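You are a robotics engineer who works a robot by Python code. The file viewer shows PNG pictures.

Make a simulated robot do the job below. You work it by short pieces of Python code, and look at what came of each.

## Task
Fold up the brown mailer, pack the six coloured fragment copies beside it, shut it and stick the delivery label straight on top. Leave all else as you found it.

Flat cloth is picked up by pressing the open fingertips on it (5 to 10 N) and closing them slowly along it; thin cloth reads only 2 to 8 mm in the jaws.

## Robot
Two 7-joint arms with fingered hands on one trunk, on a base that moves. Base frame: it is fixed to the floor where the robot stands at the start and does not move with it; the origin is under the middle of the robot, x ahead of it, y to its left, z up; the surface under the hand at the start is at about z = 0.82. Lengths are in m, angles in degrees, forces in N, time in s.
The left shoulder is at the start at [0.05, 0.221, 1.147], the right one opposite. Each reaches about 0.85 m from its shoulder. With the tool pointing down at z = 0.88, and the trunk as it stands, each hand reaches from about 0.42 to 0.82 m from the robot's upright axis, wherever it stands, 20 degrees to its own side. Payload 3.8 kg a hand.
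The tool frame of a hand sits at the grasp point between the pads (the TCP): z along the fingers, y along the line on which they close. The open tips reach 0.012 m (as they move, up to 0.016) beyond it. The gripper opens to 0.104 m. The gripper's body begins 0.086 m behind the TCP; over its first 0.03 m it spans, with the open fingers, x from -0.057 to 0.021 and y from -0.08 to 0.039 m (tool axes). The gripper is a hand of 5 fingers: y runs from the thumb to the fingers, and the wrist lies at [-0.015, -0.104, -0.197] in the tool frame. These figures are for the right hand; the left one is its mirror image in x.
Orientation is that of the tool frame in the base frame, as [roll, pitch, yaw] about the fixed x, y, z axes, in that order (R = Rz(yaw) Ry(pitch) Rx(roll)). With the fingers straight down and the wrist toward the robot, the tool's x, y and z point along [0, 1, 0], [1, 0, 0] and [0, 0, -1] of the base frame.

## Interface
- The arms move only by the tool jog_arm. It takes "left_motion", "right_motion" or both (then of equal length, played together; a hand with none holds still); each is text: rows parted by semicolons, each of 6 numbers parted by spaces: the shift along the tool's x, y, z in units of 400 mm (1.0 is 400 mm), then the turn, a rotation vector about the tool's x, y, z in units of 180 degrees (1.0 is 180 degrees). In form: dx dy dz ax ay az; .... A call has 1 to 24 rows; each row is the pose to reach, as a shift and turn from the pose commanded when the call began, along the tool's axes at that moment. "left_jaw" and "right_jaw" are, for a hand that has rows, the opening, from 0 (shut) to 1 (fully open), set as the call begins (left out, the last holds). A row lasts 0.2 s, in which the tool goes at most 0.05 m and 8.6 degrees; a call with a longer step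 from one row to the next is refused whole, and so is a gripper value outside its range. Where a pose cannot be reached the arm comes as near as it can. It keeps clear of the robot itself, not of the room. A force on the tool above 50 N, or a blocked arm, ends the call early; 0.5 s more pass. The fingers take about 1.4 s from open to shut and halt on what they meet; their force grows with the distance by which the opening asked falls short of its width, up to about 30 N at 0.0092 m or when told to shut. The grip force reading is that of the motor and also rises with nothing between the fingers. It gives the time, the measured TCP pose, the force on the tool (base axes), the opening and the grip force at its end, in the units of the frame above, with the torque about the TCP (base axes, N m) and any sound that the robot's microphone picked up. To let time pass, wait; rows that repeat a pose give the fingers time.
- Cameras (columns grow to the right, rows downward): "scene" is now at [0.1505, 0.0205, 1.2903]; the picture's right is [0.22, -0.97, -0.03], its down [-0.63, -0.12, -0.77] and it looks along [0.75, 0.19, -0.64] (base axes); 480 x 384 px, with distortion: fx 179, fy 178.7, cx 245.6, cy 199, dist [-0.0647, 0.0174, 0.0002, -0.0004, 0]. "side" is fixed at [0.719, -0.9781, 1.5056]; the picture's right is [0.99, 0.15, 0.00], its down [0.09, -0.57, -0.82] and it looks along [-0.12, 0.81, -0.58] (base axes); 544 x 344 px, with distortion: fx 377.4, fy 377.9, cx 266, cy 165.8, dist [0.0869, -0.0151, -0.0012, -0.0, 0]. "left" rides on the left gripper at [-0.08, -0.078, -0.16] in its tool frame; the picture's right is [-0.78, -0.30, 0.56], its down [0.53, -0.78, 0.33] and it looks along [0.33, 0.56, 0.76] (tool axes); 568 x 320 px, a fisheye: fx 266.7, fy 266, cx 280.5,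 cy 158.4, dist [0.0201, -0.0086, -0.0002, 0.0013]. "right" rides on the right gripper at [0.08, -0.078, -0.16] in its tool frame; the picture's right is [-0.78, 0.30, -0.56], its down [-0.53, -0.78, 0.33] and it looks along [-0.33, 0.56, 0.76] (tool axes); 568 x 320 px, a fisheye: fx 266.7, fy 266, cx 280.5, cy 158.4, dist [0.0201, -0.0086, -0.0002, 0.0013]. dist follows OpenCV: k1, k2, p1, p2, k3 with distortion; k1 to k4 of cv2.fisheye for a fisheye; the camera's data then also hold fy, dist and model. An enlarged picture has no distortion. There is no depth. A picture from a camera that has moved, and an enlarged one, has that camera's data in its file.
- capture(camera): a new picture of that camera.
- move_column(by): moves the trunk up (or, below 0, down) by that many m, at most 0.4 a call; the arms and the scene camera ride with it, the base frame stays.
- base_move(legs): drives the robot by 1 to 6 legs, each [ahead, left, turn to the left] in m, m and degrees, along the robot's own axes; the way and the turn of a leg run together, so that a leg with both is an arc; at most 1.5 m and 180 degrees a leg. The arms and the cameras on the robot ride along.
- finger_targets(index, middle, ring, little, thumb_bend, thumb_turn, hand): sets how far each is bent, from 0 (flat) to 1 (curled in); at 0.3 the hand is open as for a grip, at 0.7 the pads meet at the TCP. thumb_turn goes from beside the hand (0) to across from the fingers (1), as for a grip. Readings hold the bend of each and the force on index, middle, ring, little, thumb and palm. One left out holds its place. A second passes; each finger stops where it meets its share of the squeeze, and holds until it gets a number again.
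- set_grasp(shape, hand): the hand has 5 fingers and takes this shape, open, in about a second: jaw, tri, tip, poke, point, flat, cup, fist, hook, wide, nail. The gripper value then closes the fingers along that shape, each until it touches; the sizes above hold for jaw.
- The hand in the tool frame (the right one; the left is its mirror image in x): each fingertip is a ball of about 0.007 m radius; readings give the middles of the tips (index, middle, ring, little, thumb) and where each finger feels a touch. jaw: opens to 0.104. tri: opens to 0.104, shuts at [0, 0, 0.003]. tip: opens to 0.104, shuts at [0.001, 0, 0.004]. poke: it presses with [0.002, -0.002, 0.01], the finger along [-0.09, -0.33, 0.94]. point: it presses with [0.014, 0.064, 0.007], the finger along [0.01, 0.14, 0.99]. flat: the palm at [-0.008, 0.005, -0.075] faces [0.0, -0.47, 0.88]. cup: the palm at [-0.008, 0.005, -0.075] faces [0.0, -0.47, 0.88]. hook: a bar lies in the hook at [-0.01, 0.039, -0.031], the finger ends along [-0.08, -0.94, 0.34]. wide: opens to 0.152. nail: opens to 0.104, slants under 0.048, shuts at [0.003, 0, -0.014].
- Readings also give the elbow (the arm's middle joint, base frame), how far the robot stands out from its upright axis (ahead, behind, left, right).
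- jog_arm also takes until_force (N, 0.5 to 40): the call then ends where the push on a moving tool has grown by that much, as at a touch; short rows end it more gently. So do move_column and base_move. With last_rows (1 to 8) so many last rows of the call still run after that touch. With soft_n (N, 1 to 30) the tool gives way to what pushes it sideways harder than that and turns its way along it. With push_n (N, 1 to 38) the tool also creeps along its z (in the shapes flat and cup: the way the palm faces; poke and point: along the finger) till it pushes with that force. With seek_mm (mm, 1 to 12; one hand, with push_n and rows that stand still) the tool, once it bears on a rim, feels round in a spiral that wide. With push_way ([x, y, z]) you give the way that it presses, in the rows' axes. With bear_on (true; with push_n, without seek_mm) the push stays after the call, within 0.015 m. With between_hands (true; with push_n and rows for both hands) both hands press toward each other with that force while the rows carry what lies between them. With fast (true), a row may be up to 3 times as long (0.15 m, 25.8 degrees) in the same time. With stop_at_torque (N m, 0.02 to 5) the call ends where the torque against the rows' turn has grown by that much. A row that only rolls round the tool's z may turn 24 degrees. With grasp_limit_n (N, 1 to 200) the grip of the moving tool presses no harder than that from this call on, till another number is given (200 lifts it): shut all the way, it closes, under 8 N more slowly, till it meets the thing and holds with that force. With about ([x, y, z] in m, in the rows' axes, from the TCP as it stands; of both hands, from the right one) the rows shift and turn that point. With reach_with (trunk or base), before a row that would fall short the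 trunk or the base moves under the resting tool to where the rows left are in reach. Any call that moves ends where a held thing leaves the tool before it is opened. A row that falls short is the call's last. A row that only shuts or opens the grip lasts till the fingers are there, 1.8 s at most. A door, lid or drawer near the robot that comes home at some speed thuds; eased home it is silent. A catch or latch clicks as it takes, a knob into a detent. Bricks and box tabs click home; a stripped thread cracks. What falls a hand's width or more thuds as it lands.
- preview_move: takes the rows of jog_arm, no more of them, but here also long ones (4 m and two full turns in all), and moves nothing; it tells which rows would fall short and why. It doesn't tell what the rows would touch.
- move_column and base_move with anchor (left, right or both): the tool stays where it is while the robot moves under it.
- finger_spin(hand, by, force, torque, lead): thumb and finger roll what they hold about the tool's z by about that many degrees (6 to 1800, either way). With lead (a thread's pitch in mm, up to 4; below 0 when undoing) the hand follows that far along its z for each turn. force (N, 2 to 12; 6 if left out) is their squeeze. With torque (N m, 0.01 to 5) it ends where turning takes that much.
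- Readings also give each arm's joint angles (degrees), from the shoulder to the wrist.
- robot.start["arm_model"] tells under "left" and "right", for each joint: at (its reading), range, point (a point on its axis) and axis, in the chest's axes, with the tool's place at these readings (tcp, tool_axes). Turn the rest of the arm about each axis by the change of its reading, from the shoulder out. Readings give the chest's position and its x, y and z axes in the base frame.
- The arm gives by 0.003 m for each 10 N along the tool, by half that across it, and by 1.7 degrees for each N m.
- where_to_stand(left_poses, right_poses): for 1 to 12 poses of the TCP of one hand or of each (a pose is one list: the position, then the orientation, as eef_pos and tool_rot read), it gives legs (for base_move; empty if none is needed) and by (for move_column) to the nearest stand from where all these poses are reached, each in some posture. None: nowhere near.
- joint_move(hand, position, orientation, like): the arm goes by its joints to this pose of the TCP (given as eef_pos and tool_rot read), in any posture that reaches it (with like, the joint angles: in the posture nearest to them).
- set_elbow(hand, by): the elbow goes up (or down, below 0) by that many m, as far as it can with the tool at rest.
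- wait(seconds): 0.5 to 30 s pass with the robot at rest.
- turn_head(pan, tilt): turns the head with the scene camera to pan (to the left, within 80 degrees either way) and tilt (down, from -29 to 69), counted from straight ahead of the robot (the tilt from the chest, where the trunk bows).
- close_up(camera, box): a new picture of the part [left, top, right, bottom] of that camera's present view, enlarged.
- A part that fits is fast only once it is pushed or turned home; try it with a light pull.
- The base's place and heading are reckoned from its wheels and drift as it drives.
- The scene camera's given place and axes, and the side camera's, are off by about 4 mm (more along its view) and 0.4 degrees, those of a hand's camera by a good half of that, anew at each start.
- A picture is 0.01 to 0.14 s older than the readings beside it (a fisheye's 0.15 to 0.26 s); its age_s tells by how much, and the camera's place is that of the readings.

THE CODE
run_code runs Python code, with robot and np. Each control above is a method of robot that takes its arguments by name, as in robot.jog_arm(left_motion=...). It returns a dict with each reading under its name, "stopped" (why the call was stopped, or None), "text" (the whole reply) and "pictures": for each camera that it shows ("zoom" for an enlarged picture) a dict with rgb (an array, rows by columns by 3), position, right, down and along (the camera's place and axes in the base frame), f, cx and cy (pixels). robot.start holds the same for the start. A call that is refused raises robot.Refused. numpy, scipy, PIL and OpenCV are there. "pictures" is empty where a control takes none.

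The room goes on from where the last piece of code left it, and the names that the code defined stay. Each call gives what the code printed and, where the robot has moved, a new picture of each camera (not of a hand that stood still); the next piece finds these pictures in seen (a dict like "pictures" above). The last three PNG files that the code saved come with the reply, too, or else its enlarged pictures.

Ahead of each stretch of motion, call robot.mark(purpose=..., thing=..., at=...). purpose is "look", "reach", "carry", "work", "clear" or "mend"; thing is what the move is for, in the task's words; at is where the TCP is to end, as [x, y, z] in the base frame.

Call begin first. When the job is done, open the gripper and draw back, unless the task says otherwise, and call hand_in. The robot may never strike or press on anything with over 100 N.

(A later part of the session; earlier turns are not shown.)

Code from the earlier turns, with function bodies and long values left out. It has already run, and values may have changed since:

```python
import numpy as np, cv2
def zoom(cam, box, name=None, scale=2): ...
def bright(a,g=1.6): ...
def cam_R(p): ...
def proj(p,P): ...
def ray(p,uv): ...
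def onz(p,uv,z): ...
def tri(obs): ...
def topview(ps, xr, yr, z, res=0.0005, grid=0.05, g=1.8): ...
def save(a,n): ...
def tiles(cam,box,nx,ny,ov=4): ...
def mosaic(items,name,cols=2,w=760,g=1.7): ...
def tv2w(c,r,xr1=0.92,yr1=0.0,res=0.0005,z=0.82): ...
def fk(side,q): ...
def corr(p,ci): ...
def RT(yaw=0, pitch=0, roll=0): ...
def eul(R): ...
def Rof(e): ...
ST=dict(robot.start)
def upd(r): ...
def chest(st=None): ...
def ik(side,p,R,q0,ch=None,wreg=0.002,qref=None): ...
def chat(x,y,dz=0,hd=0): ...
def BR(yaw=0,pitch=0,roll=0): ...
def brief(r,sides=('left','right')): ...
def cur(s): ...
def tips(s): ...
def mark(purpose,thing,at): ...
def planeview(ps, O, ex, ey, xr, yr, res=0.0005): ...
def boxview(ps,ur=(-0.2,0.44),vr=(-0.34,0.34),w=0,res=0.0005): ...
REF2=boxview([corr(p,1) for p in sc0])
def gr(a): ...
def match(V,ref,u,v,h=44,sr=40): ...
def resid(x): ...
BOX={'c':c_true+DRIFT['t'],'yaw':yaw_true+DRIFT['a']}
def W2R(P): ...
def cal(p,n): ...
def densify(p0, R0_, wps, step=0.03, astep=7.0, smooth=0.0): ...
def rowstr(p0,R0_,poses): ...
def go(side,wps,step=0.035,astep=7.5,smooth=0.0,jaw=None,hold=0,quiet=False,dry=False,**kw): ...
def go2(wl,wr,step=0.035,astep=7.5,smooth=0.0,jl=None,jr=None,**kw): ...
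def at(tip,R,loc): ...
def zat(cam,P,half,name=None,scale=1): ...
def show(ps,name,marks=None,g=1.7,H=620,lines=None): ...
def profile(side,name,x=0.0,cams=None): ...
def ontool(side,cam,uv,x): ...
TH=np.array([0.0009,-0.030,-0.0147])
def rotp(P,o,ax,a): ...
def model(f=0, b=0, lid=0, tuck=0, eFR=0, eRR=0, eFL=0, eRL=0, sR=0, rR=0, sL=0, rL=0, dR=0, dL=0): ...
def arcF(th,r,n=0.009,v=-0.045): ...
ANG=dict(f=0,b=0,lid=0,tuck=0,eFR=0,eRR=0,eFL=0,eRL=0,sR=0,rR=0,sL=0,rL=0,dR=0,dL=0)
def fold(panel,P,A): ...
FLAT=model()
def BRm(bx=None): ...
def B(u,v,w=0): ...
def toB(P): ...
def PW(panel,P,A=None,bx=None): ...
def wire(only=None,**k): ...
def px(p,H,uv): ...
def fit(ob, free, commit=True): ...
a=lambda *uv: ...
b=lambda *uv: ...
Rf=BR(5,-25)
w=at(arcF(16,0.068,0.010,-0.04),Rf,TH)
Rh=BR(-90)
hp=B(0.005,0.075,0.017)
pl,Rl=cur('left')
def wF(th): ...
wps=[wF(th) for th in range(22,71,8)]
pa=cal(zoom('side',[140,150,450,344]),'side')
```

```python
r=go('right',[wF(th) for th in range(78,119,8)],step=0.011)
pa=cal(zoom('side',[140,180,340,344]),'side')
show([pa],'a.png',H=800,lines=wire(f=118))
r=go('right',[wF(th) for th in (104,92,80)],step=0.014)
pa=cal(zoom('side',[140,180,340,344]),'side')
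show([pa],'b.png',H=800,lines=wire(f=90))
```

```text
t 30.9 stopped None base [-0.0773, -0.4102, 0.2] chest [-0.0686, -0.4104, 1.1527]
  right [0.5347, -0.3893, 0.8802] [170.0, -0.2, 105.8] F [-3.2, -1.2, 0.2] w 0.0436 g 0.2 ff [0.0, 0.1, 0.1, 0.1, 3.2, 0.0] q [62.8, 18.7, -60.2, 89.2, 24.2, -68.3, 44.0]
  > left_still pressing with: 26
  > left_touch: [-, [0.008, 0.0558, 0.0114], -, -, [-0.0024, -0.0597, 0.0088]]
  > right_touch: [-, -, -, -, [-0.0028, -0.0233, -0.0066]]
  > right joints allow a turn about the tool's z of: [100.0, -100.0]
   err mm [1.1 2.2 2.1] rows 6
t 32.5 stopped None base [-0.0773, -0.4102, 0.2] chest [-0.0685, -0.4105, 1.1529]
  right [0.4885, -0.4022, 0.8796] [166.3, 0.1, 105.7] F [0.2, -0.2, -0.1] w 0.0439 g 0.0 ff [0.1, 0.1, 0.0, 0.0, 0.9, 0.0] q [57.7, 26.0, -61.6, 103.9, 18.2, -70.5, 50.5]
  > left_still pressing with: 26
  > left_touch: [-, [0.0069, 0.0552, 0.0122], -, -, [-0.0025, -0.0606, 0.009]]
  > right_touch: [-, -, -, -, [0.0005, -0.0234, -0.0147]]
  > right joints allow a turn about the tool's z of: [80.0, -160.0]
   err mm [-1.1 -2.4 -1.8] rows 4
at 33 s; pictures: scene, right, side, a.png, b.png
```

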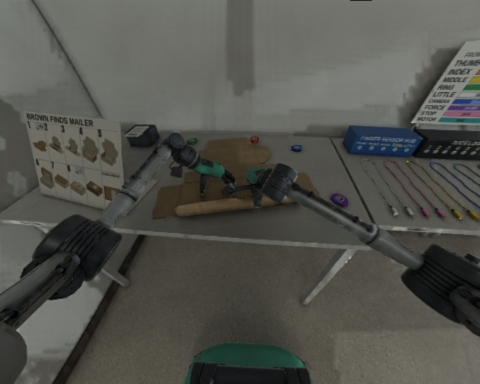

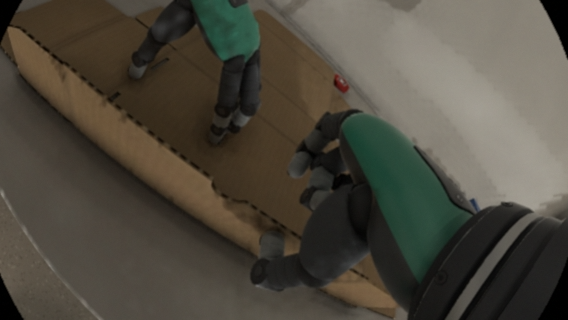

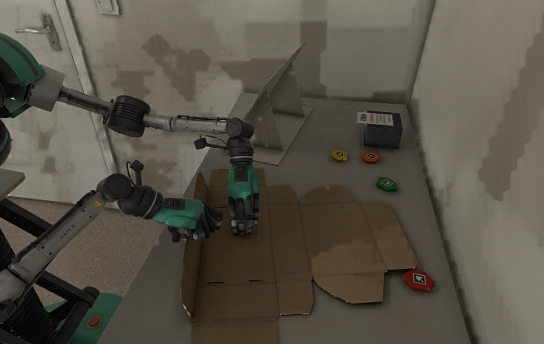

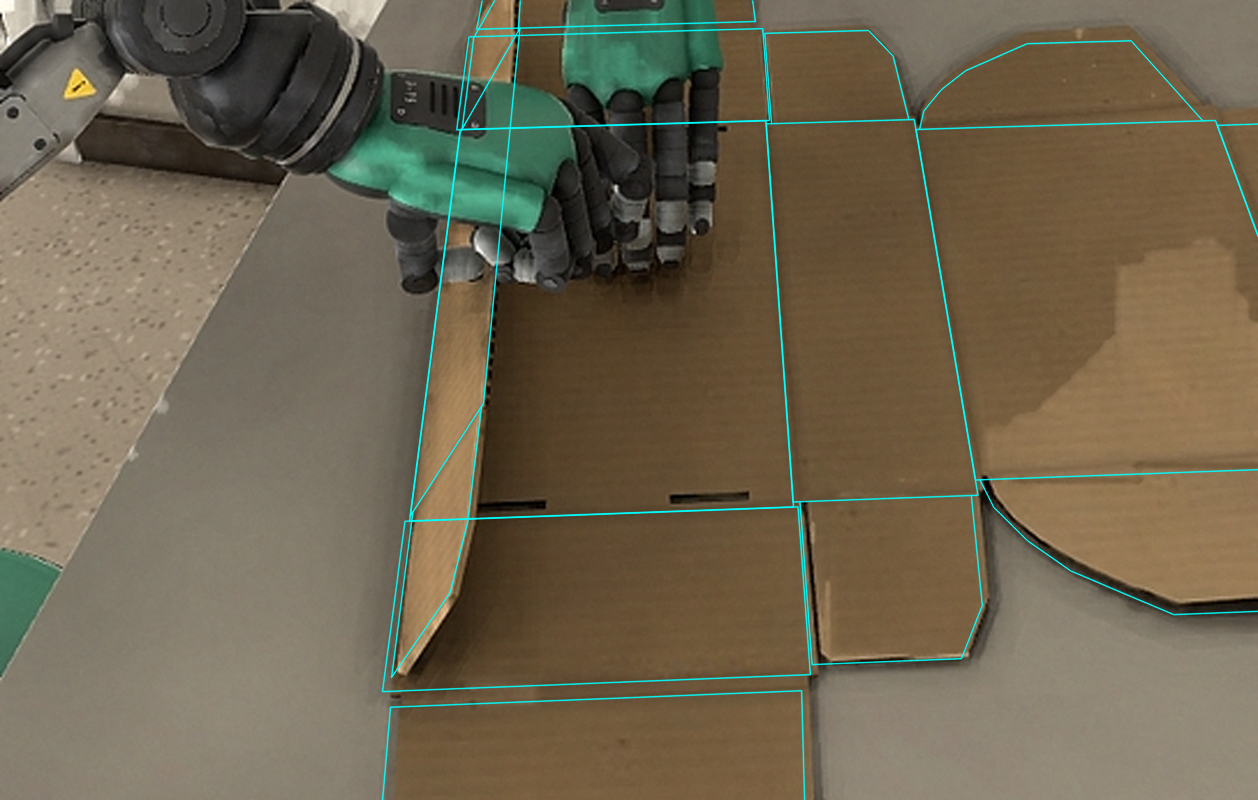

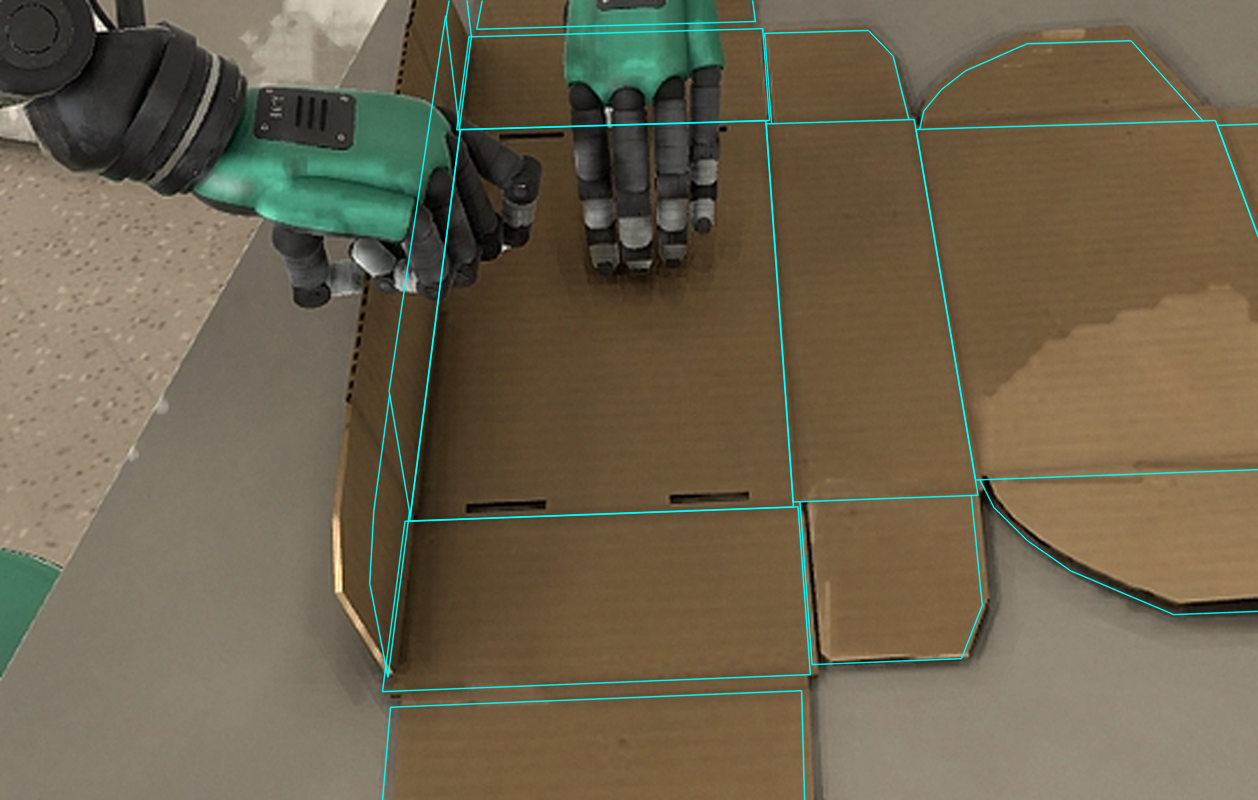

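```python
r=go('right',[wF(th) for th in (70,58)],step=0.014)
def sideang(panel,P,key,rng,cam=None):
    return {a:np.round((proj(cam,PW(panel,P,dict(ANG,**{key:a})))[0]+.5)*800/cam['rgb'].shape[0]-.5) for a in rng}
pa=cal(zoom('side',[140,180,340,344]),'side')
show([pa],'b.png',H=800,lines=wire(f=65))
print(sideang('front',(-0.165,-0.1263),'f',range(50,95,5),pa))
```

```text
t 34.2 stopped None base [-0.0774, -0.4102, 0.2] chest [-0.0686, -0.4103, 1.1529]
  right [0.4694, -0.4046, 0.8707] [162.2, -0.1, 105.7] F [-0.4, 0.7, 0.7] w 0.044 g 0.0 ff [0.0, 0.0, 0.0, 0.0, 0.6, 0.1] q [53.3, 29.1, -62.6, 109.8, 11.0, -68.5, 54.6]
  > left_still pressing with: 26
  > left_touch: [-, [0.0068, 0.056, 0.0118], -, -, [-0.0027, -0.0615, 0.0088]]
  > right_touch: [-, -, -, -, [0.001, -0.0224, -0.0169]]
  > right joints allow a turn about the tool's z of: [90.0, -210.0]
   err mm [ 2.4 -0.6 -0.5] rows 2
{50: array([269., 426.]), 55: array([280., 418.]), 60: array([294., 412.]), 65: array([308., 406.]), 70: array([323., 401.]), 75: array([338., 397.]), 80: array([355., 394.]), 85: array([371., 392.]), 90: array([389., 391.])}
at 34 s; pictures: scene, right, side, b.png
```

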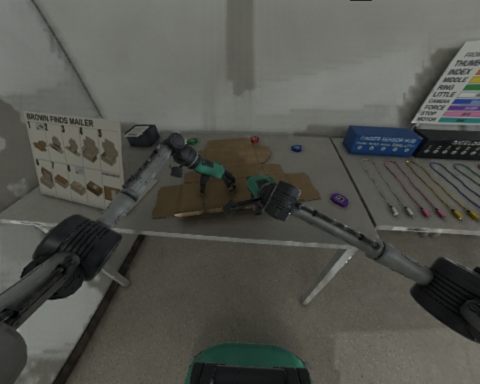

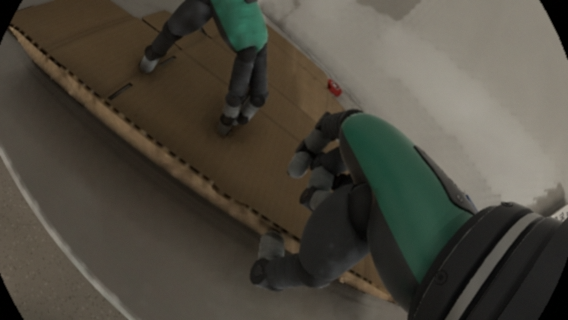

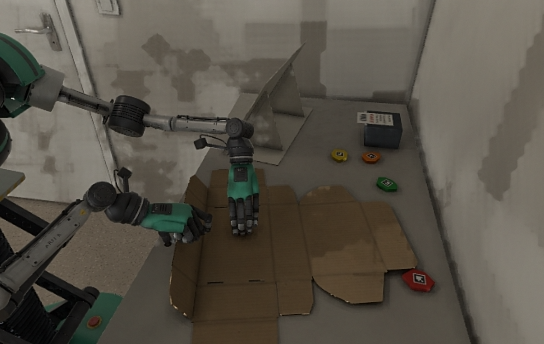

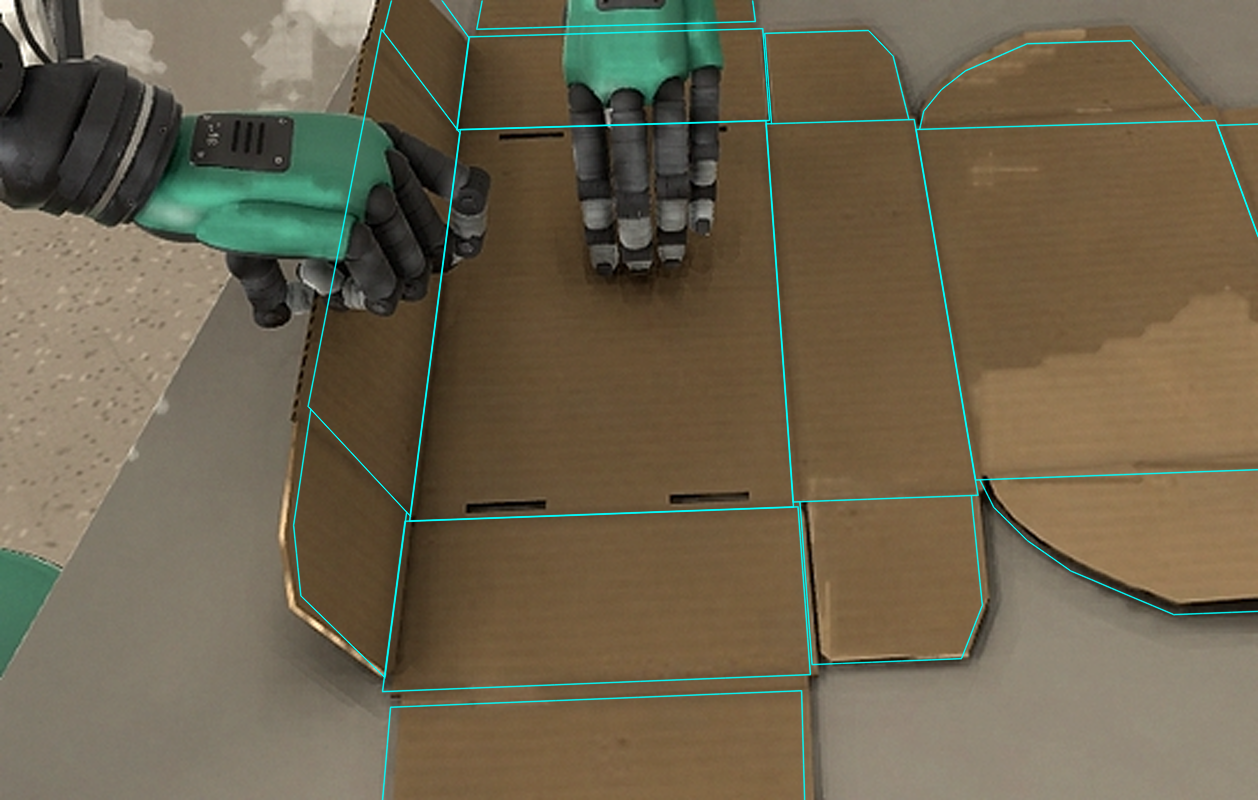

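```python
def rd(s='right'): return (ST['time_s'],ST[s+'_finger forces'],ST[s+'_wrist_force'],ST.get(s+'_mean force'))
mark('work','front wall of the brown mailer',wF(148)[0])
r=go('right',[wF(th) for th in range(68,99,10)],step=0.014,quiet=True); print(98,rd())
r=go('right',[wF(th) for th in range(108,149,10)],step=0.012,quiet=True); print(148,rd())
for i in range(3):
    r=upd(robot.wait(seconds=1.0)); print(rd())
brief(r)
pa=cal(zoom('side',[140,180,340,344]),'side')
show([pa],'b.png',H=800,lines=wire(f=148))
print(sideang('front',(-0.165,-0.1263),'f',range(130,165,5),pa))
```

```text
98 (35.5, [0.0, 0.1, 0.0, 0.0, 1.8, 0.1], [-1.9, -0.5, -1.4], [0.32, -0.03, -0.14])
148 (37.2, [0.2, 0.1, 0.0, 0.1, 15.3, 0.0], [-11.9, -2.4, 10.9], [0.32, -0.03, -0.14])
(38.2, [0.0, 0.0, 0.0, 0.0, 16.6, 0.0], [-13.1, -4.3, 10.5], [-12.84, -3.75, 10.28])
(39.2, [0.1, 0.1, 0.0, 0.1, 14.6, 0.0], [-13.2, -4.6, 7.4], [-13.34, -4.22, 9.34])
(40.2, [0.0, 0.1, 0.1, 0.0, 14.1, 0.0], [-11.5, -3.8, 7.9], [-13.32, -4.26, 7.96])
t 40.2 stopped None base [-0.0774, -0.4102, 0.2] chest [-0.0701, -0.411, 1.1525]
  left [0.5453, -0.2749, 0.8332] [178.5, -1.5, 11.2] F [4.2, 2.5, 25.5] w 0.0935 g 0.1 ff [0.1, 18.1, 0.0, 0.0, 6.9, 0.0] q [62.6, 20.3, -35.2, 54.8, 74.1, -80.0, -65.8]
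  right [0.5602, -0.3887, 0.8614] [170.3, -0.2, 105.8] F [-11.5, -3.8, 7.9] w 0.0435 g 0.2 ff [0.0, 0.1, 0.1, 0.0, 14.1, 0.0] q [64.1, 15.6, -60.9, 79.8, 25.1, -63.0, 41.3]
  > left_mean force: [6.05, 1.9, 24.88]
  > left_still pressing with: 26
  > left_touch: [-, [0.0053, 0.056, 0.0117], -, -, [-0.0029, -0.0613, 0.0095]]
  > right_mean force: [-13.32, -4.26, 7.96]
  > right_touch: [-, -, -, -, [-0.0022, -0.0243, -0.0073]]
{130: array([518., 417.]), 135: array([532., 424.]), 140: array([544., 432.]), 145: array([555., 440.]), 150: array([565., 449.]), 155: array([573., 458.]), 160: array([580., 468.])}
at 40 s; pictures: scene, right, side, b.png
```

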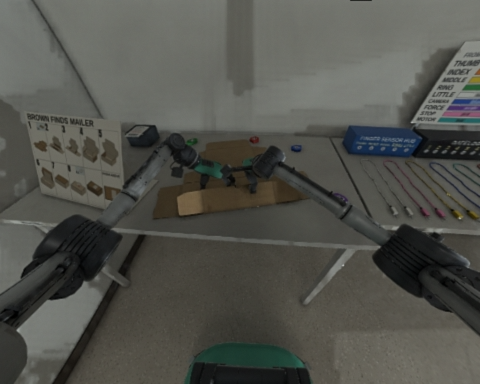

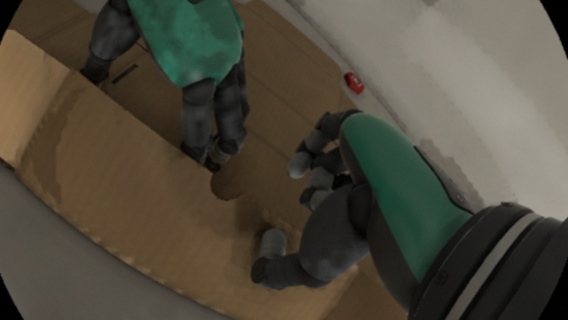

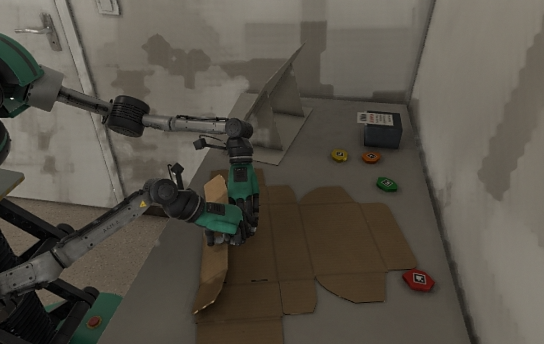

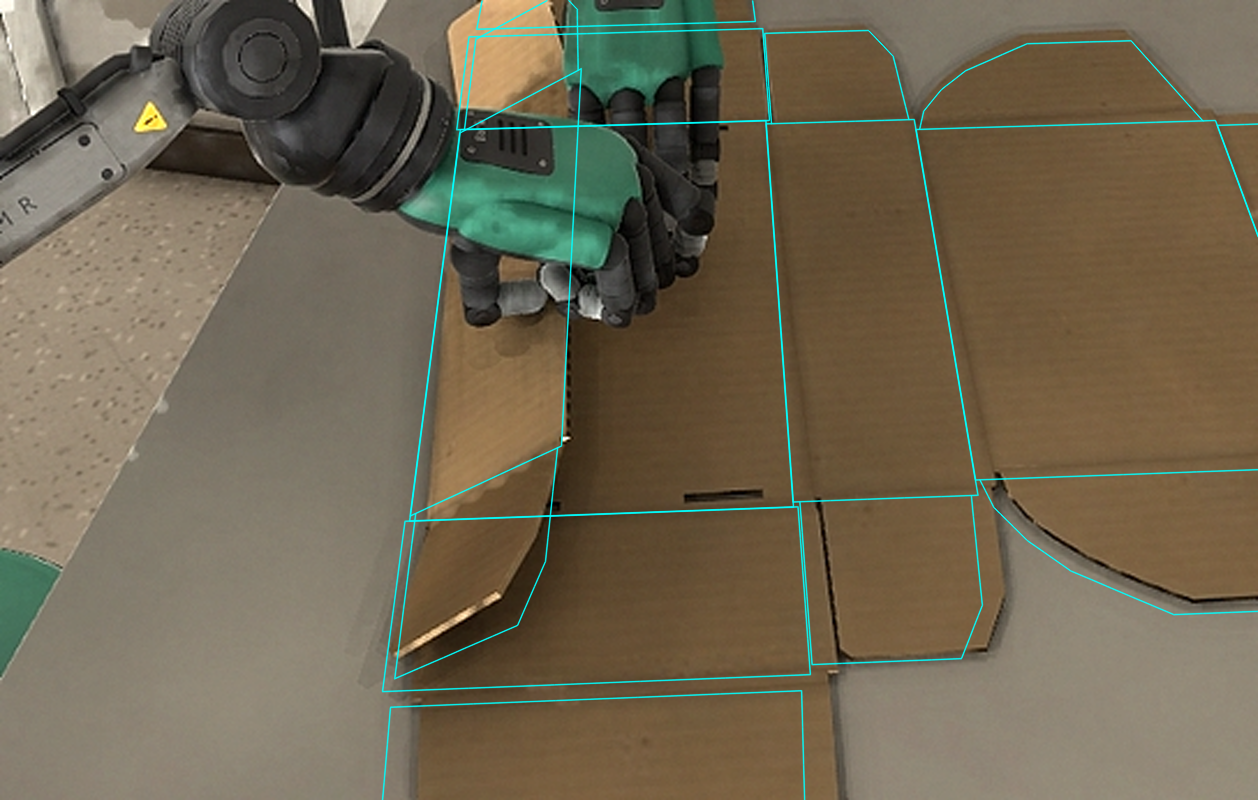

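```python
mark('clear','front wall of the brown mailer',wF(60)[0])
r=go('right',[wF(th) for th in (135,120,105,90)],step=0.016,quiet=True); print(90,rd())
pa=cal(zoom('side',[140,180,340,344]),'side'); show([pa],'a.png',H=800,lines=wire(f=85))
if ST['right_finger forces'][4]>0.15:
    r=go('right',[wF(th) for th in (80,66)],step=0.016,quiet=True); print(66,rd())
if ST['right_finger forces'][4]>0.15:
    r=go('right',[wF(th) for th in (58,48)],step=0.016,quiet=True); print(48,rd())
brief(r)
pa=cal(zoom('side',[140,180,340,344]),'side'); show([pa],'b.png',H=800,lines=wire(f=60))
print(sideang('front',(-0.165,-0.1263),'f',range(40,95,5),pa))
```

```text
90 (42.1, [0.1, 0.0, 0.0, 0.0, 0.6, 0.1], [-0.5, 0.3, -0.4], [-13.32, -4.26, 7.96])
66 (42.9, [0.0, 0.3, 0.0, 0.0, 0.1, 0.1], [0.3, -0.1, 0.2], [-13.32, -4.26, 7.96])
t 42.9 stopped None base [-0.0774, -0.4102, 0.2] chest [-0.0691, -0.4115, 1.152]
  left [0.5435, -0.2748, 0.8324] [178.5, -1.2, 10.9] F [-0.2, 2.2, 27.3] w 0.0943 g 0.0 ff [0.1, 18.8, 0.0, 0.0, 8.1, 0.0] q [62.7, 20.3, -35.2, 54.9, 74.4, -80.6, -65.9]
  right [0.4743, -0.4028, 0.8763] [163.8, 0.1, 105.8] F [0.3, -0.1, 0.2] w 0.0437 g 0.1 ff [0.0, 0.3, 0.0, 0.0, 0.1, 0.1] q [55.2, 27.9, -62.3, 108.2, 13.8, -69.9, 53.1]
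  > left_still pressing with: 26
  > left_touch: [-, [0.0072, 0.0555, 0.0124], -, -, [-0.0038, -0.0609, 0.0095]]
  > right joints allow a turn about the tool's z of: [90.0, -210.0]
{40: array([248., 442.]), 45: array([258., 434.]), 50: array([269., 426.]), 55: array([280., 418.]), 60: array([294., 412.]), 65: array([308., 406.]), 70: array([323., 401.]), 75: array([338., 397.]), 80: array([355., 394.]), 85: array([371., 392.]), 90: array([389., 391.])}
at 43 s; pictures: scene, right, side, a.png, b.png
```

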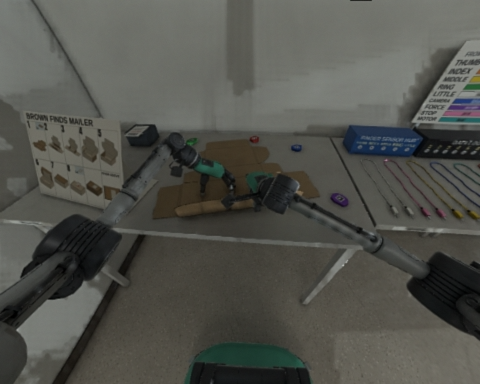

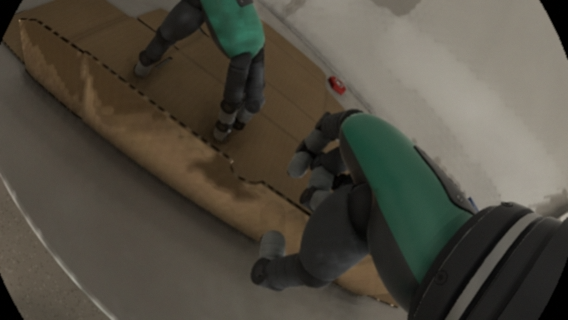

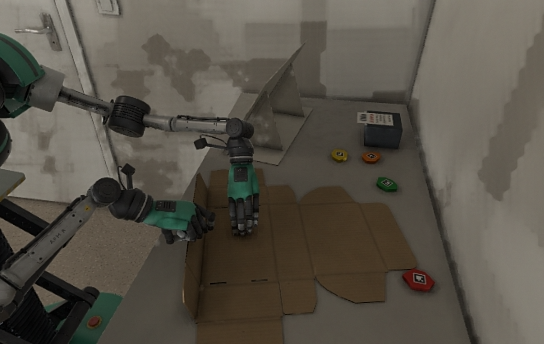

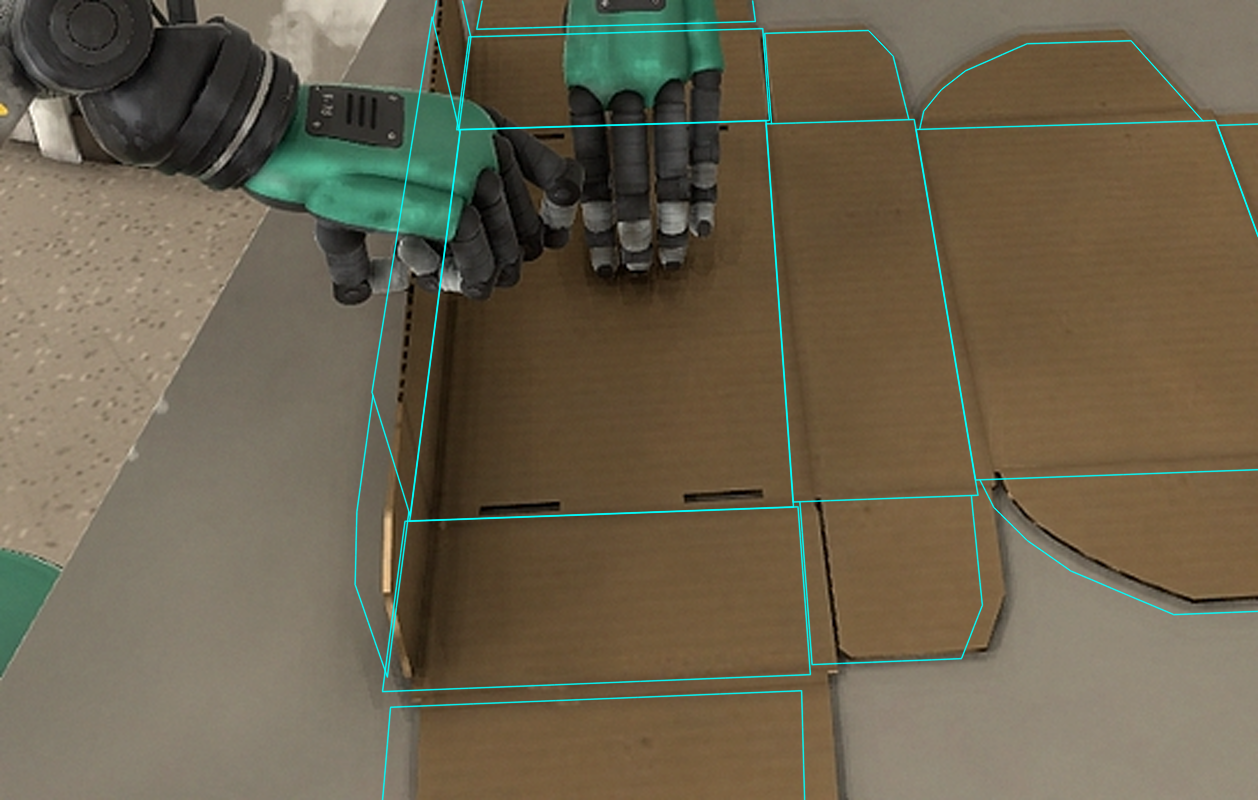

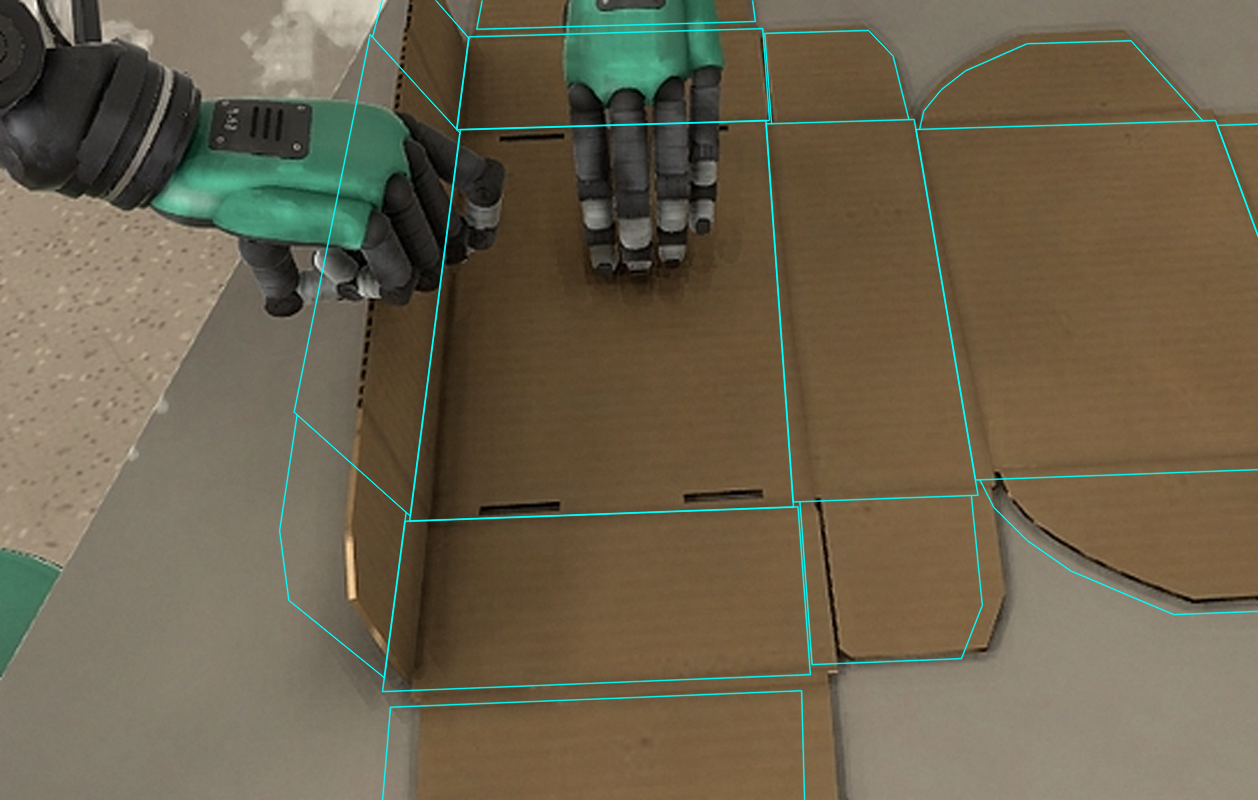

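```python
pa=cal(zoom('side',[140,150,450,344]),'side')
a=lambda *uv:(pa,px(pa,900,uv))
def autofit(cams,feats,free,commit=True,sr=30,thr=0.75,verbose=False):
    # match flat features (panel,u,v) against the first top view
    ob=[]
    for ps in cams:
        for pn,u,v in feats:
            O=PW(pn,(u,v))[0]; ex=PW(pn,(u,v-1))[0]-O; ey=PW(pn,(u+1,v))[0]-O; h=36
            V=planeview(ps,O,ex,ey,(-(h+sr)*0.0005,(h+sr)*0.0005-1e-9),(-(h+sr)*0.0005+1e-9,(h+sr)*0.0005))
            if (V.sum(2)==0).mean()>0.1: continue
            c=int(round((0.34-v)/0.0005)); r_=int(round((0.44-u)/0.0005))
            m=cv2.matchTemplate(gr(V),gr(REF2)[r_-h:r_+h,c-h:c+h],cv2.TM_CCOEFF_NORMED); _,mx,_,l=cv2.minMaxLoc(m)
            if verbose: print(pn,u,v,round(mx,2),l[0]-sr,l[1]-sr)
            if mx>thr:
                P=O+ex*(l[0]-sr)*0.0005-ey*(l[1]-sr)*0.0005; p=ps[0] if isinstance(ps,list) else ps
                ob.append((p,proj(p,P)[0],pn,(u,v)))
    print(len(ob),'features'); fit(ob,free,commit); return ob
FE=[('base',0.045,-0.1229),('base',-0.045,-0.1228),('base',-0.045,0.1229),('base',0.045,0.1227),('iL',0.0788,0.2972),('iR',0.0788,-0.2972),('iR',-0.0793,-0.2971),('iL',-0.0793,0.2971),('eRL',0.1481,0.2062),('eRR',0.1481,-0.2062),('dL',0.2392,0.1903),('dR',0.3003,-0.1904),('lid',0.3322,0.1182),('lid',0.3322,-0.1182)]
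ob=autofit([[cal(p,'side') for p in tiles('side',[170,160,430,344],3,2)]],FE,['x','y','yaw'],verbose=True)
ANG['f']=78
show([pa],'a.png',H=800,lines=wire())
# table edge in the present frame
V=topview([cal(p,'scene') for p in tiles('scene',[130,200,390,260],4,1)],(0.30,0.45),(-0.85,0.0),0.8202,res=0.0006,g=2.2); save(V,'b.png')
```

```text
base 0.045 -0.1229 0.9 -3 -17
base -0.045 -0.1228 0.93 2 -18
base -0.045 0.1229 0.93 4 -1
base 0.045 0.1227 0.16 26 10
iL 0.0788 0.2972 0.93 -2 10
iL -0.0793 0.2971 0.91 6 9
eRL 0.1481 0.2062 0.95 -11 5
eRR 0.1481 -0.2062 0.89 -9 -18
dL 0.2392 0.1903 0.96 -18 2
dR 0.3003 -0.1904 0.88 -19 -17
lid 0.3322 0.1182 0.97 -19 3
lid 0.3322 -0.1182 0.84 -23 -14
11 features
fit {'c': array([ 0.5573, -0.3479,  0.8222]), 'yaw': 12.46, 'pitch': 0.0, 'roll': 0.0} {} res [0.9 1.3 0.7 1.  0.7 0.5 1.1 1.2 1.  1.5 0.9]
at 43 s; pictures: a.png, b.png
```

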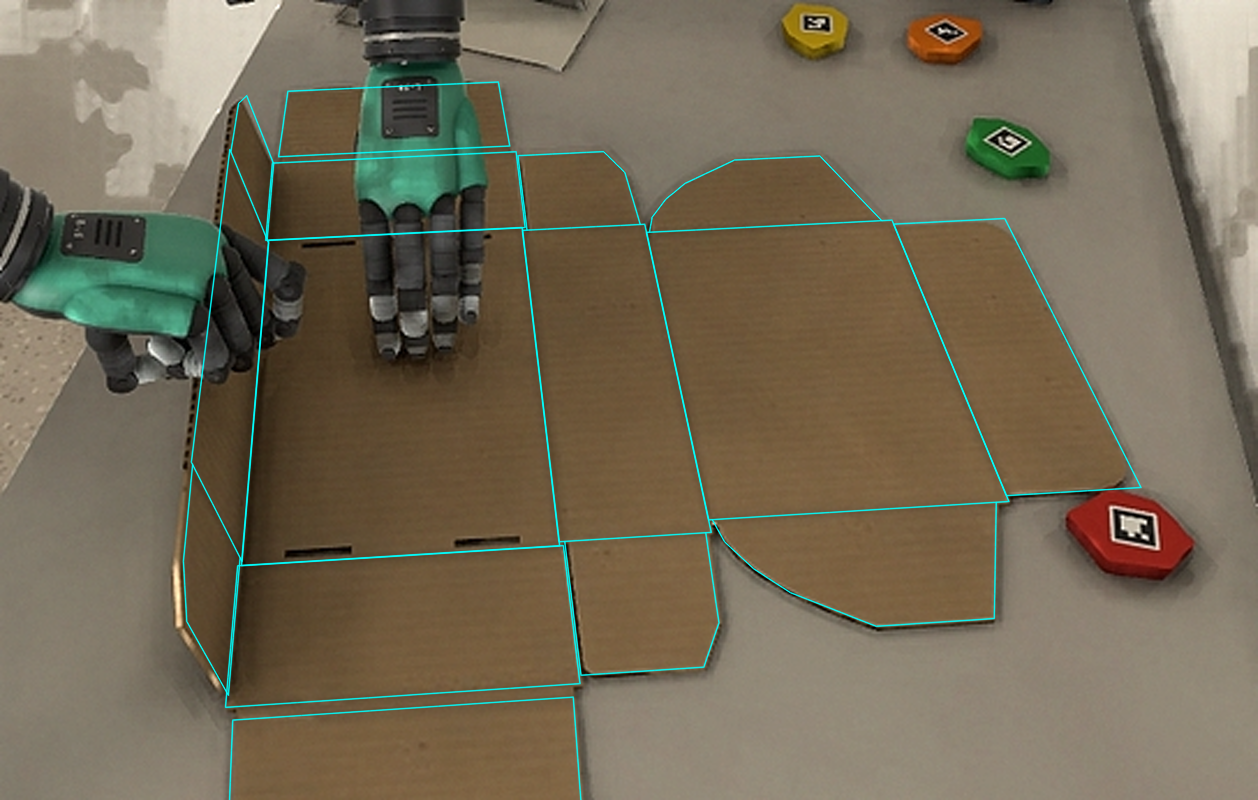

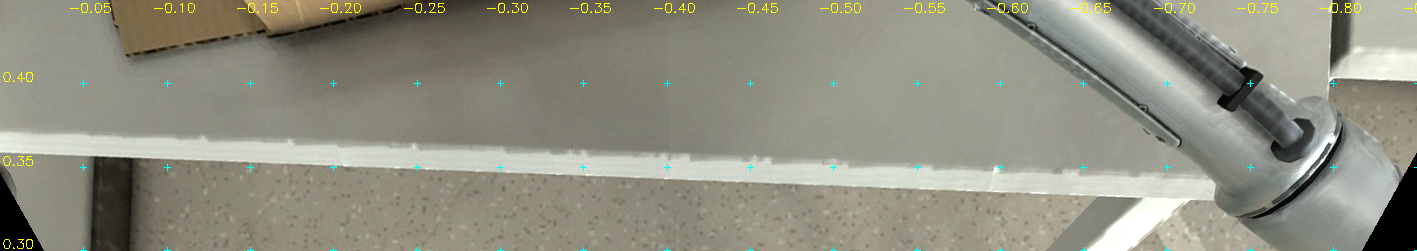

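```python
ANG['f']=76
pr,Rr=cur('right'); pl,Rl=cur('left')
Rd=BR(-90,0,3); 
wr=[(pr+[0.006,0,0.03],Rr,0.015),(pr+[0.01,-0.04,0.085],BR(15,-12)),(np.array([0.53,-0.56,0.99]),RT(45,-10))]
wl=[(pl+[0,0,0.018],Rl,0.008),(B(-0.02,0.06,0.032),BR(-90,0,1),0.012),(B(-0.060,0.035,0.030),Rd,0.02),(B(-0.060,0.035,0.018),Rd,0.008)]
mark('reach','brown mailer, to slide it to the table edge',B(-0.060,0.035,0.011))
r=go2(wl,wr,step=0.03,smooth=0.6)
r=go('left',[(B(-0.060,0.035,0.006),Rd)],step=0.004,until_force=8)
print(toB(tips('left')))
mark('reach','lid of the brown mailer',cur('right')[0])
r=upd(robot.set_grasp(shape='flat',hand='right')); print(r['right_fingertips'],r['right_bend'])
```

```text
t 45.9 stopped None base [-0.0773, -0.4102, 0.2] chest [-0.0658, -0.4094, 1.1514]
  left [0.4919, -0.3227, 0.8335] [179.9, -3.0, 12.9] F [4.0, 5.1, 17.2] w 0.0925 g 0.0 ff [0.2, 16.2, 0.0, 0.0, 0.0, 0.1] q [52.7, 24.2, -37.0, 79.3, 68.5, -77.9, -48.9]
  right [0.5311, -0.5611, 0.9896] [169.9, 0.0, 134.7] F [0.3, -0.8, 0.5] w 0.0437 g 0.0 ff [0.0, 0.0, 0.0, 0.0, 0.1, 0.0] q [67.6, 44.9, -44.8, 92.4, 76.2, -65.5, -10.1]
  > left_touch: [-, [0.0081, 0.0541, 0.0129], -, -, -]
  > left joints allow a turn about the tool's z of: [60.0, -160.0]
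  > right joints allow a turn about the tool's z of: [180.0, -90.0]
   err mm [ 0.8  4.  -6.7] [ 1.1 -1.1 -0.4] rows 9
t 47.1 stopped stopped in row 2 (left hand): the force on the tool changed by as much as was asked; the commanded pose now lies on the row's line, as far along as the tool got base [-0.0774, -0.4104, 0.2] chest [-0.0664, -0.4101, 1.1513]
  left [0.4932, -0.3284, 0.835] [179.1, -3.3, 13.0] F [-0.5, -1.3, 1.3] w 0.0957 g 0.0 ff [0.0, 1.0, 0.0, 0.1, 0.6, 0.0] q [52.3, 24.1, -36.7, 79.7, 68.5, -77.1, -48.9]
  > left_touch: [-, [0.0046, 0.0611, 0.0116], -, -, [-0.0013, -0.055, 0.0097]]
  > left joints allow a turn about the tool's z of: [70.0, -160.0]
  > stopped in row 2 (left hand): the force on the tool changed by as much as was asked; the commanded pose now lies on the row's line, as far along as the tool got
   err mm [ 2.1 -1.7  6.8] rows 2
[[-0.063  -0.0213  0.0093]
 [-0.0475 -0.0248  0.0102]
 [-0.0298 -0.0216  0.0153]
 [-0.0162 -0.0186  0.0319]
 [-0.0588  0.088   0.009 ]]
[[0.0098, 0.0904, -0.0205], [-0.0106, 0.1044, -0.0174], [-0.0337, 0.0928, -0.0187], [-0.0534, 0.0683, -0.0282], [0.0488, 0.0506, -0.0457]] [0.05, 0.01, 0.03, 0.14, 0.34, 0.23]
at 48 s; pictures: scene, right, left, side
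```

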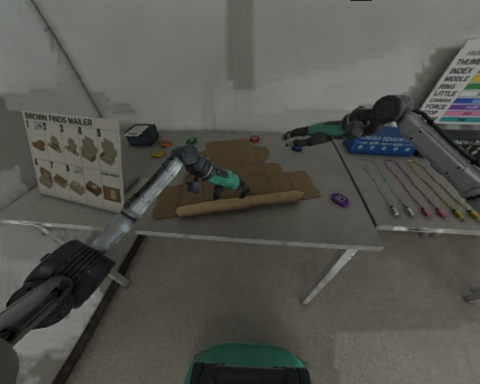

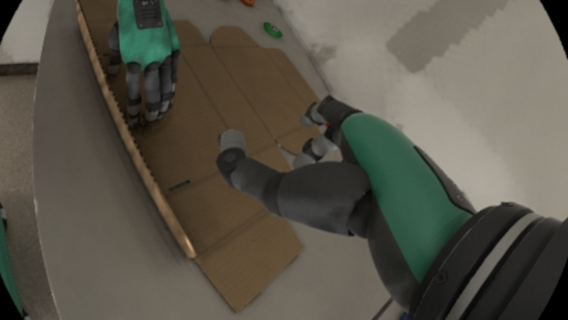

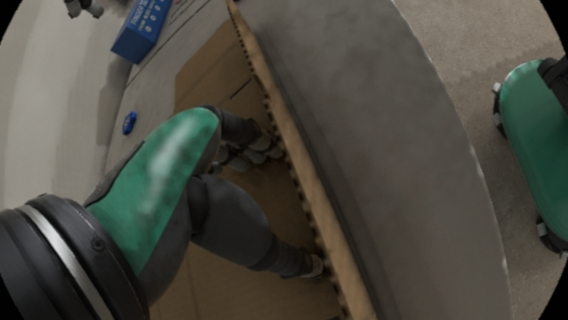

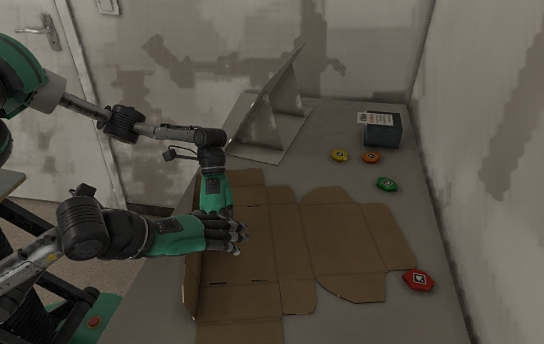

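```python
sdt=[cal(p,'side') for p in tiles('side',[170,160,430,344],3,2)]
ob=autofit([sdt],FE,['x','y','yaw'])
red=onz(sdt[-1],proj(sdt[-1],onz(cal(seen['side'],'side'),[[419,280]],0.831)),0.831)[0]; pur=onz(cal(seen['scene'],'scene'),[[340,198.5]],0.832)[0]; print(red,pur)
c0=BOX['c'].copy(); y0=BOX['yaw']; c1=np.array([0.392,-0.358,0.8222]); y1=-2.0
def boxat(s):
    k=np.clip((s-0.25)/0.75,0,1); k=k*k*(3-2*k)*0.5+0.5*k
    return {'c':c0+(c1-c0)*s,'yaw':y0+(y1-y0)*k}
for s_ in np.linspace(0,1,9):
    bx=boxat(s_); P=np.concatenate([np.concatenate([np.linspace(Q[i],Q[i+1],15) for i in range(len(Q)-1)]) for Q in [PW(n,FLAT[n],ANG,bx) for n in ('tuck','iR','dR','eRR')]])
    print(round(s_,2),np.linalg.norm((P-red)[:,:2],axis=1).min().round(3),np.linalg.norm((P-pur)[:,:2],axis=1).min().round(3))
```

```text
10 features
fit {'c': array([ 0.5569, -0.3491,  0.8222]), 'yaw': 12.6, 'pitch': 0.0, 'roll': 0.0} {} res [0.8 1.3 0.8 0.7 0.6 0.9 0.7 0.5 1.2 0.7]
[ 0.967  -0.4119  0.831 ] [ 0.5251 -0.717   0.832 ]
0.0 0.037 0.064
0.12 0.04 0.06
0.25 0.048 0.062
0.38 0.055 0.067
0.5 0.073 0.07
0.62 0.098 0.07
0.75 0.123 0.068
0.88 0.147 0.072
1.0 0.169 0.088
at 48 s; pictures: 187_zoom.png, 188_zoom.png, 189_zoom.png
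```

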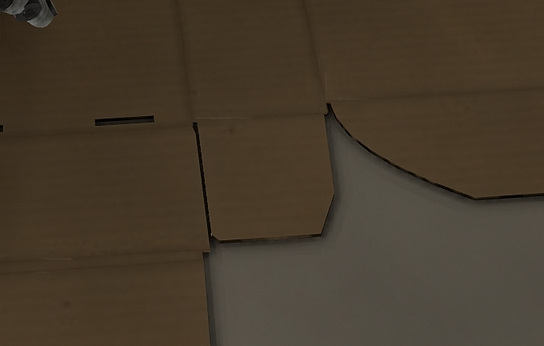

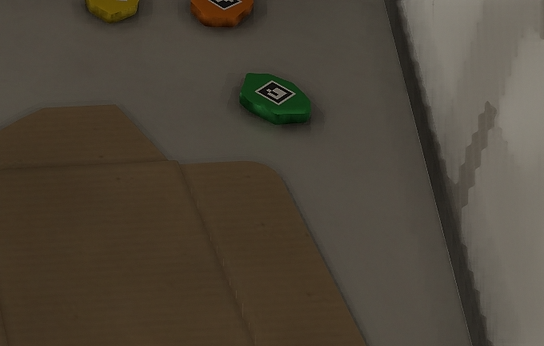

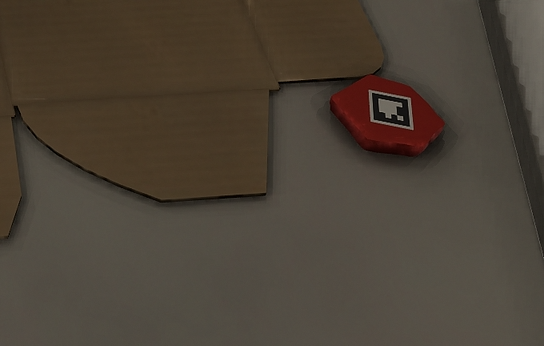

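```python
pl,Rl=cur('left'); HL=(toB(pl),BRm().inv().as_matrix()@Rl)
def ride(bx,H): return (bx['c']+BRm(bx).apply(H[0]),BRm(bx).as_matrix()@H[1])
mark('carry','brown mailer, slid to the table edge',ride(boxat(1),HL)[0])
r=go('left',[ride(boxat(s_),HL) for s_ in np.linspace(0.075,0.75,10)],step=0.012,push_n=7)
BOX.update(boxat(0.75))
def look(name='a.png',box=[60,150,400,344],cam='side',H=700,**k):
    p=cal(zoom(cam,box),cam); show([p],name,H=H,lines=wire(**k),g=1.7 if cam!='scene' else 2.2); return p
pa=look()
```

```text
t 50.5 stopped None base [-0.0774, -0.4103, 0.2] chest [-0.0665, -0.4101, 1.1515]
  left [0.377, -0.3248, 0.8334] [179.3, -3.3, 2.8] F [2.2, -1.0, 9.4] w 0.0962 g 9.7 ff [2.1, 1.9, 0.0, 0.1, 6.2, 0.1] q [38.3, 36.0, -34.7, 106.5, 73.2, -80.0, -46.6]
  > left_touch: [[-0.0082, 0.0492, 0.0087], [0.0075, 0.0569, 0.0127], -, -, [0.0004, -0.0548, 0.0107]]
  > left joints allow a turn about the tool's z of: [150.0, -150.0]
   err mm [ 1.7 -1.6 -1.4] rows 10
at 50 s; pictures: scene, left, side, a.png
```

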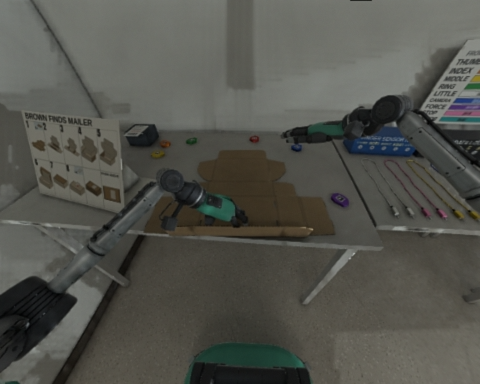

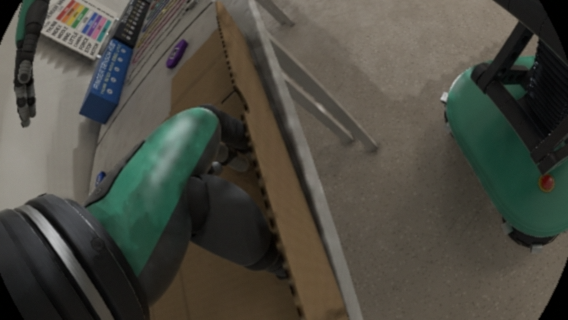

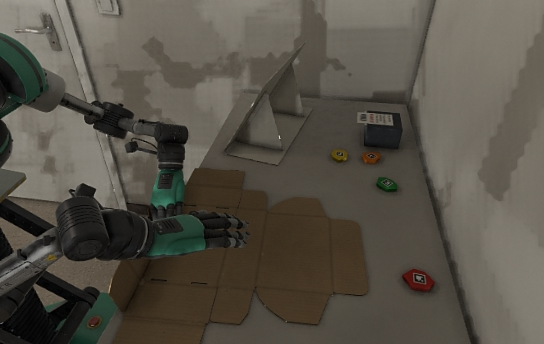

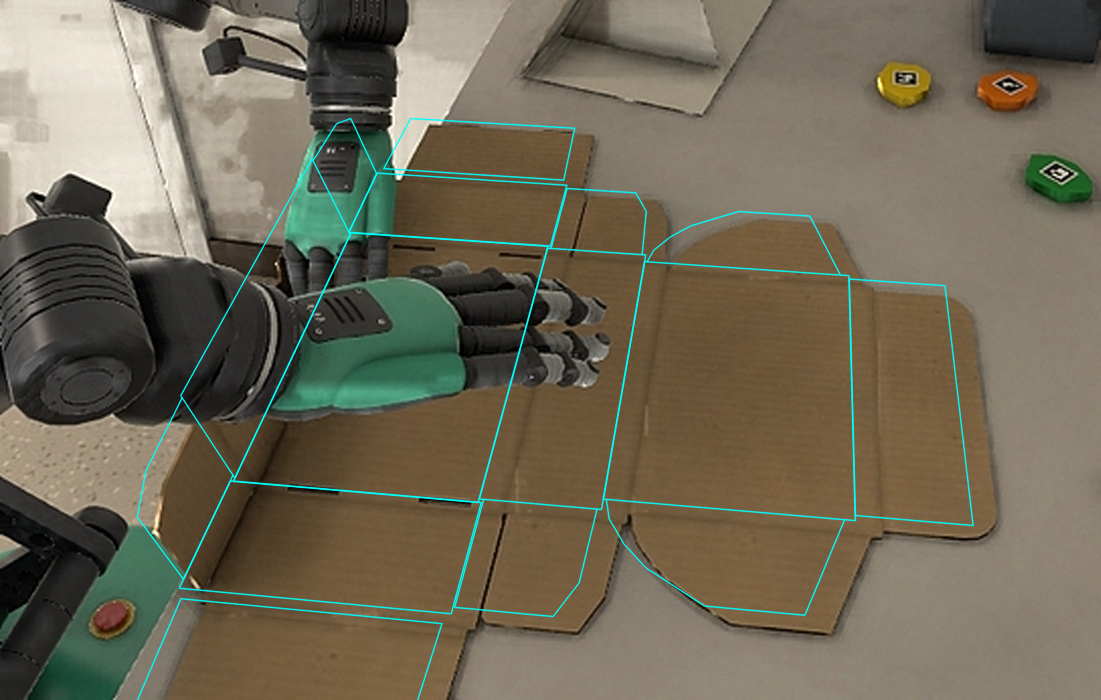

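```python
a=lambda *uv:(pa,px(pa,700,uv))
fit([(*a(832,632),'dR',(0.3,-0.19)),(*a(882,538),'lid',(0.332,-0.118)),(*a(595,135),'iL',(0.079,0.297)),(*a(834,224),'dL',(0.3,0.19))],['x','y','yaw'])
ob=autofit([[cal(p,'side') for p in tiles('side',[110,160,400,344],3,2)],[cal(p,'scene') for p in tiles('scene',[140,140,350,245],3,2)]],FE,['x','y','yaw'])
pa=look('a.png',[150,150,330,260],'scene')
print(toB(tips('left')))
def edge_x(y): return 0.360+(y+0.36)*np.tan(np.radians(1.9))
for v_ in(-0.29,0,0.29): P=B(0,v_); print(v_,edge_x(P[1])-P[0])
```

```text
fit {'c': array([ 0.452 , -0.3627,  0.8222]), 'yaw': 1.78, 'pitch': 0.0, 'roll': 0.0} {} res [0.6 1.  0.7 1.1]
20 features
fit {'c': array([ 0.4506, -0.3624,  0.8222]), 'yaw': 1.83, 'pitch': 0.0, 'roll': 0.0} {} res [1.2 1.2 1.  0.7 0.9 1.4 0.8 1.  0.9 0.9 0.7 0.2 2.6 1.  0.9 1.  0.4 1.  0.9 1.1]
[[-0.0765 -0.0089  0.0062]
 [-0.0604 -0.0148  0.0087]
 [-0.0434 -0.0144  0.0135]
 [-0.0298 -0.0113  0.0302]
 [-0.0713  0.089   0.0068]]
-0.29 -0.10956019883660778
0 -0.09066779068314695
0.29 -0.07177538252968613
at 50 s; pictures: a.png
```

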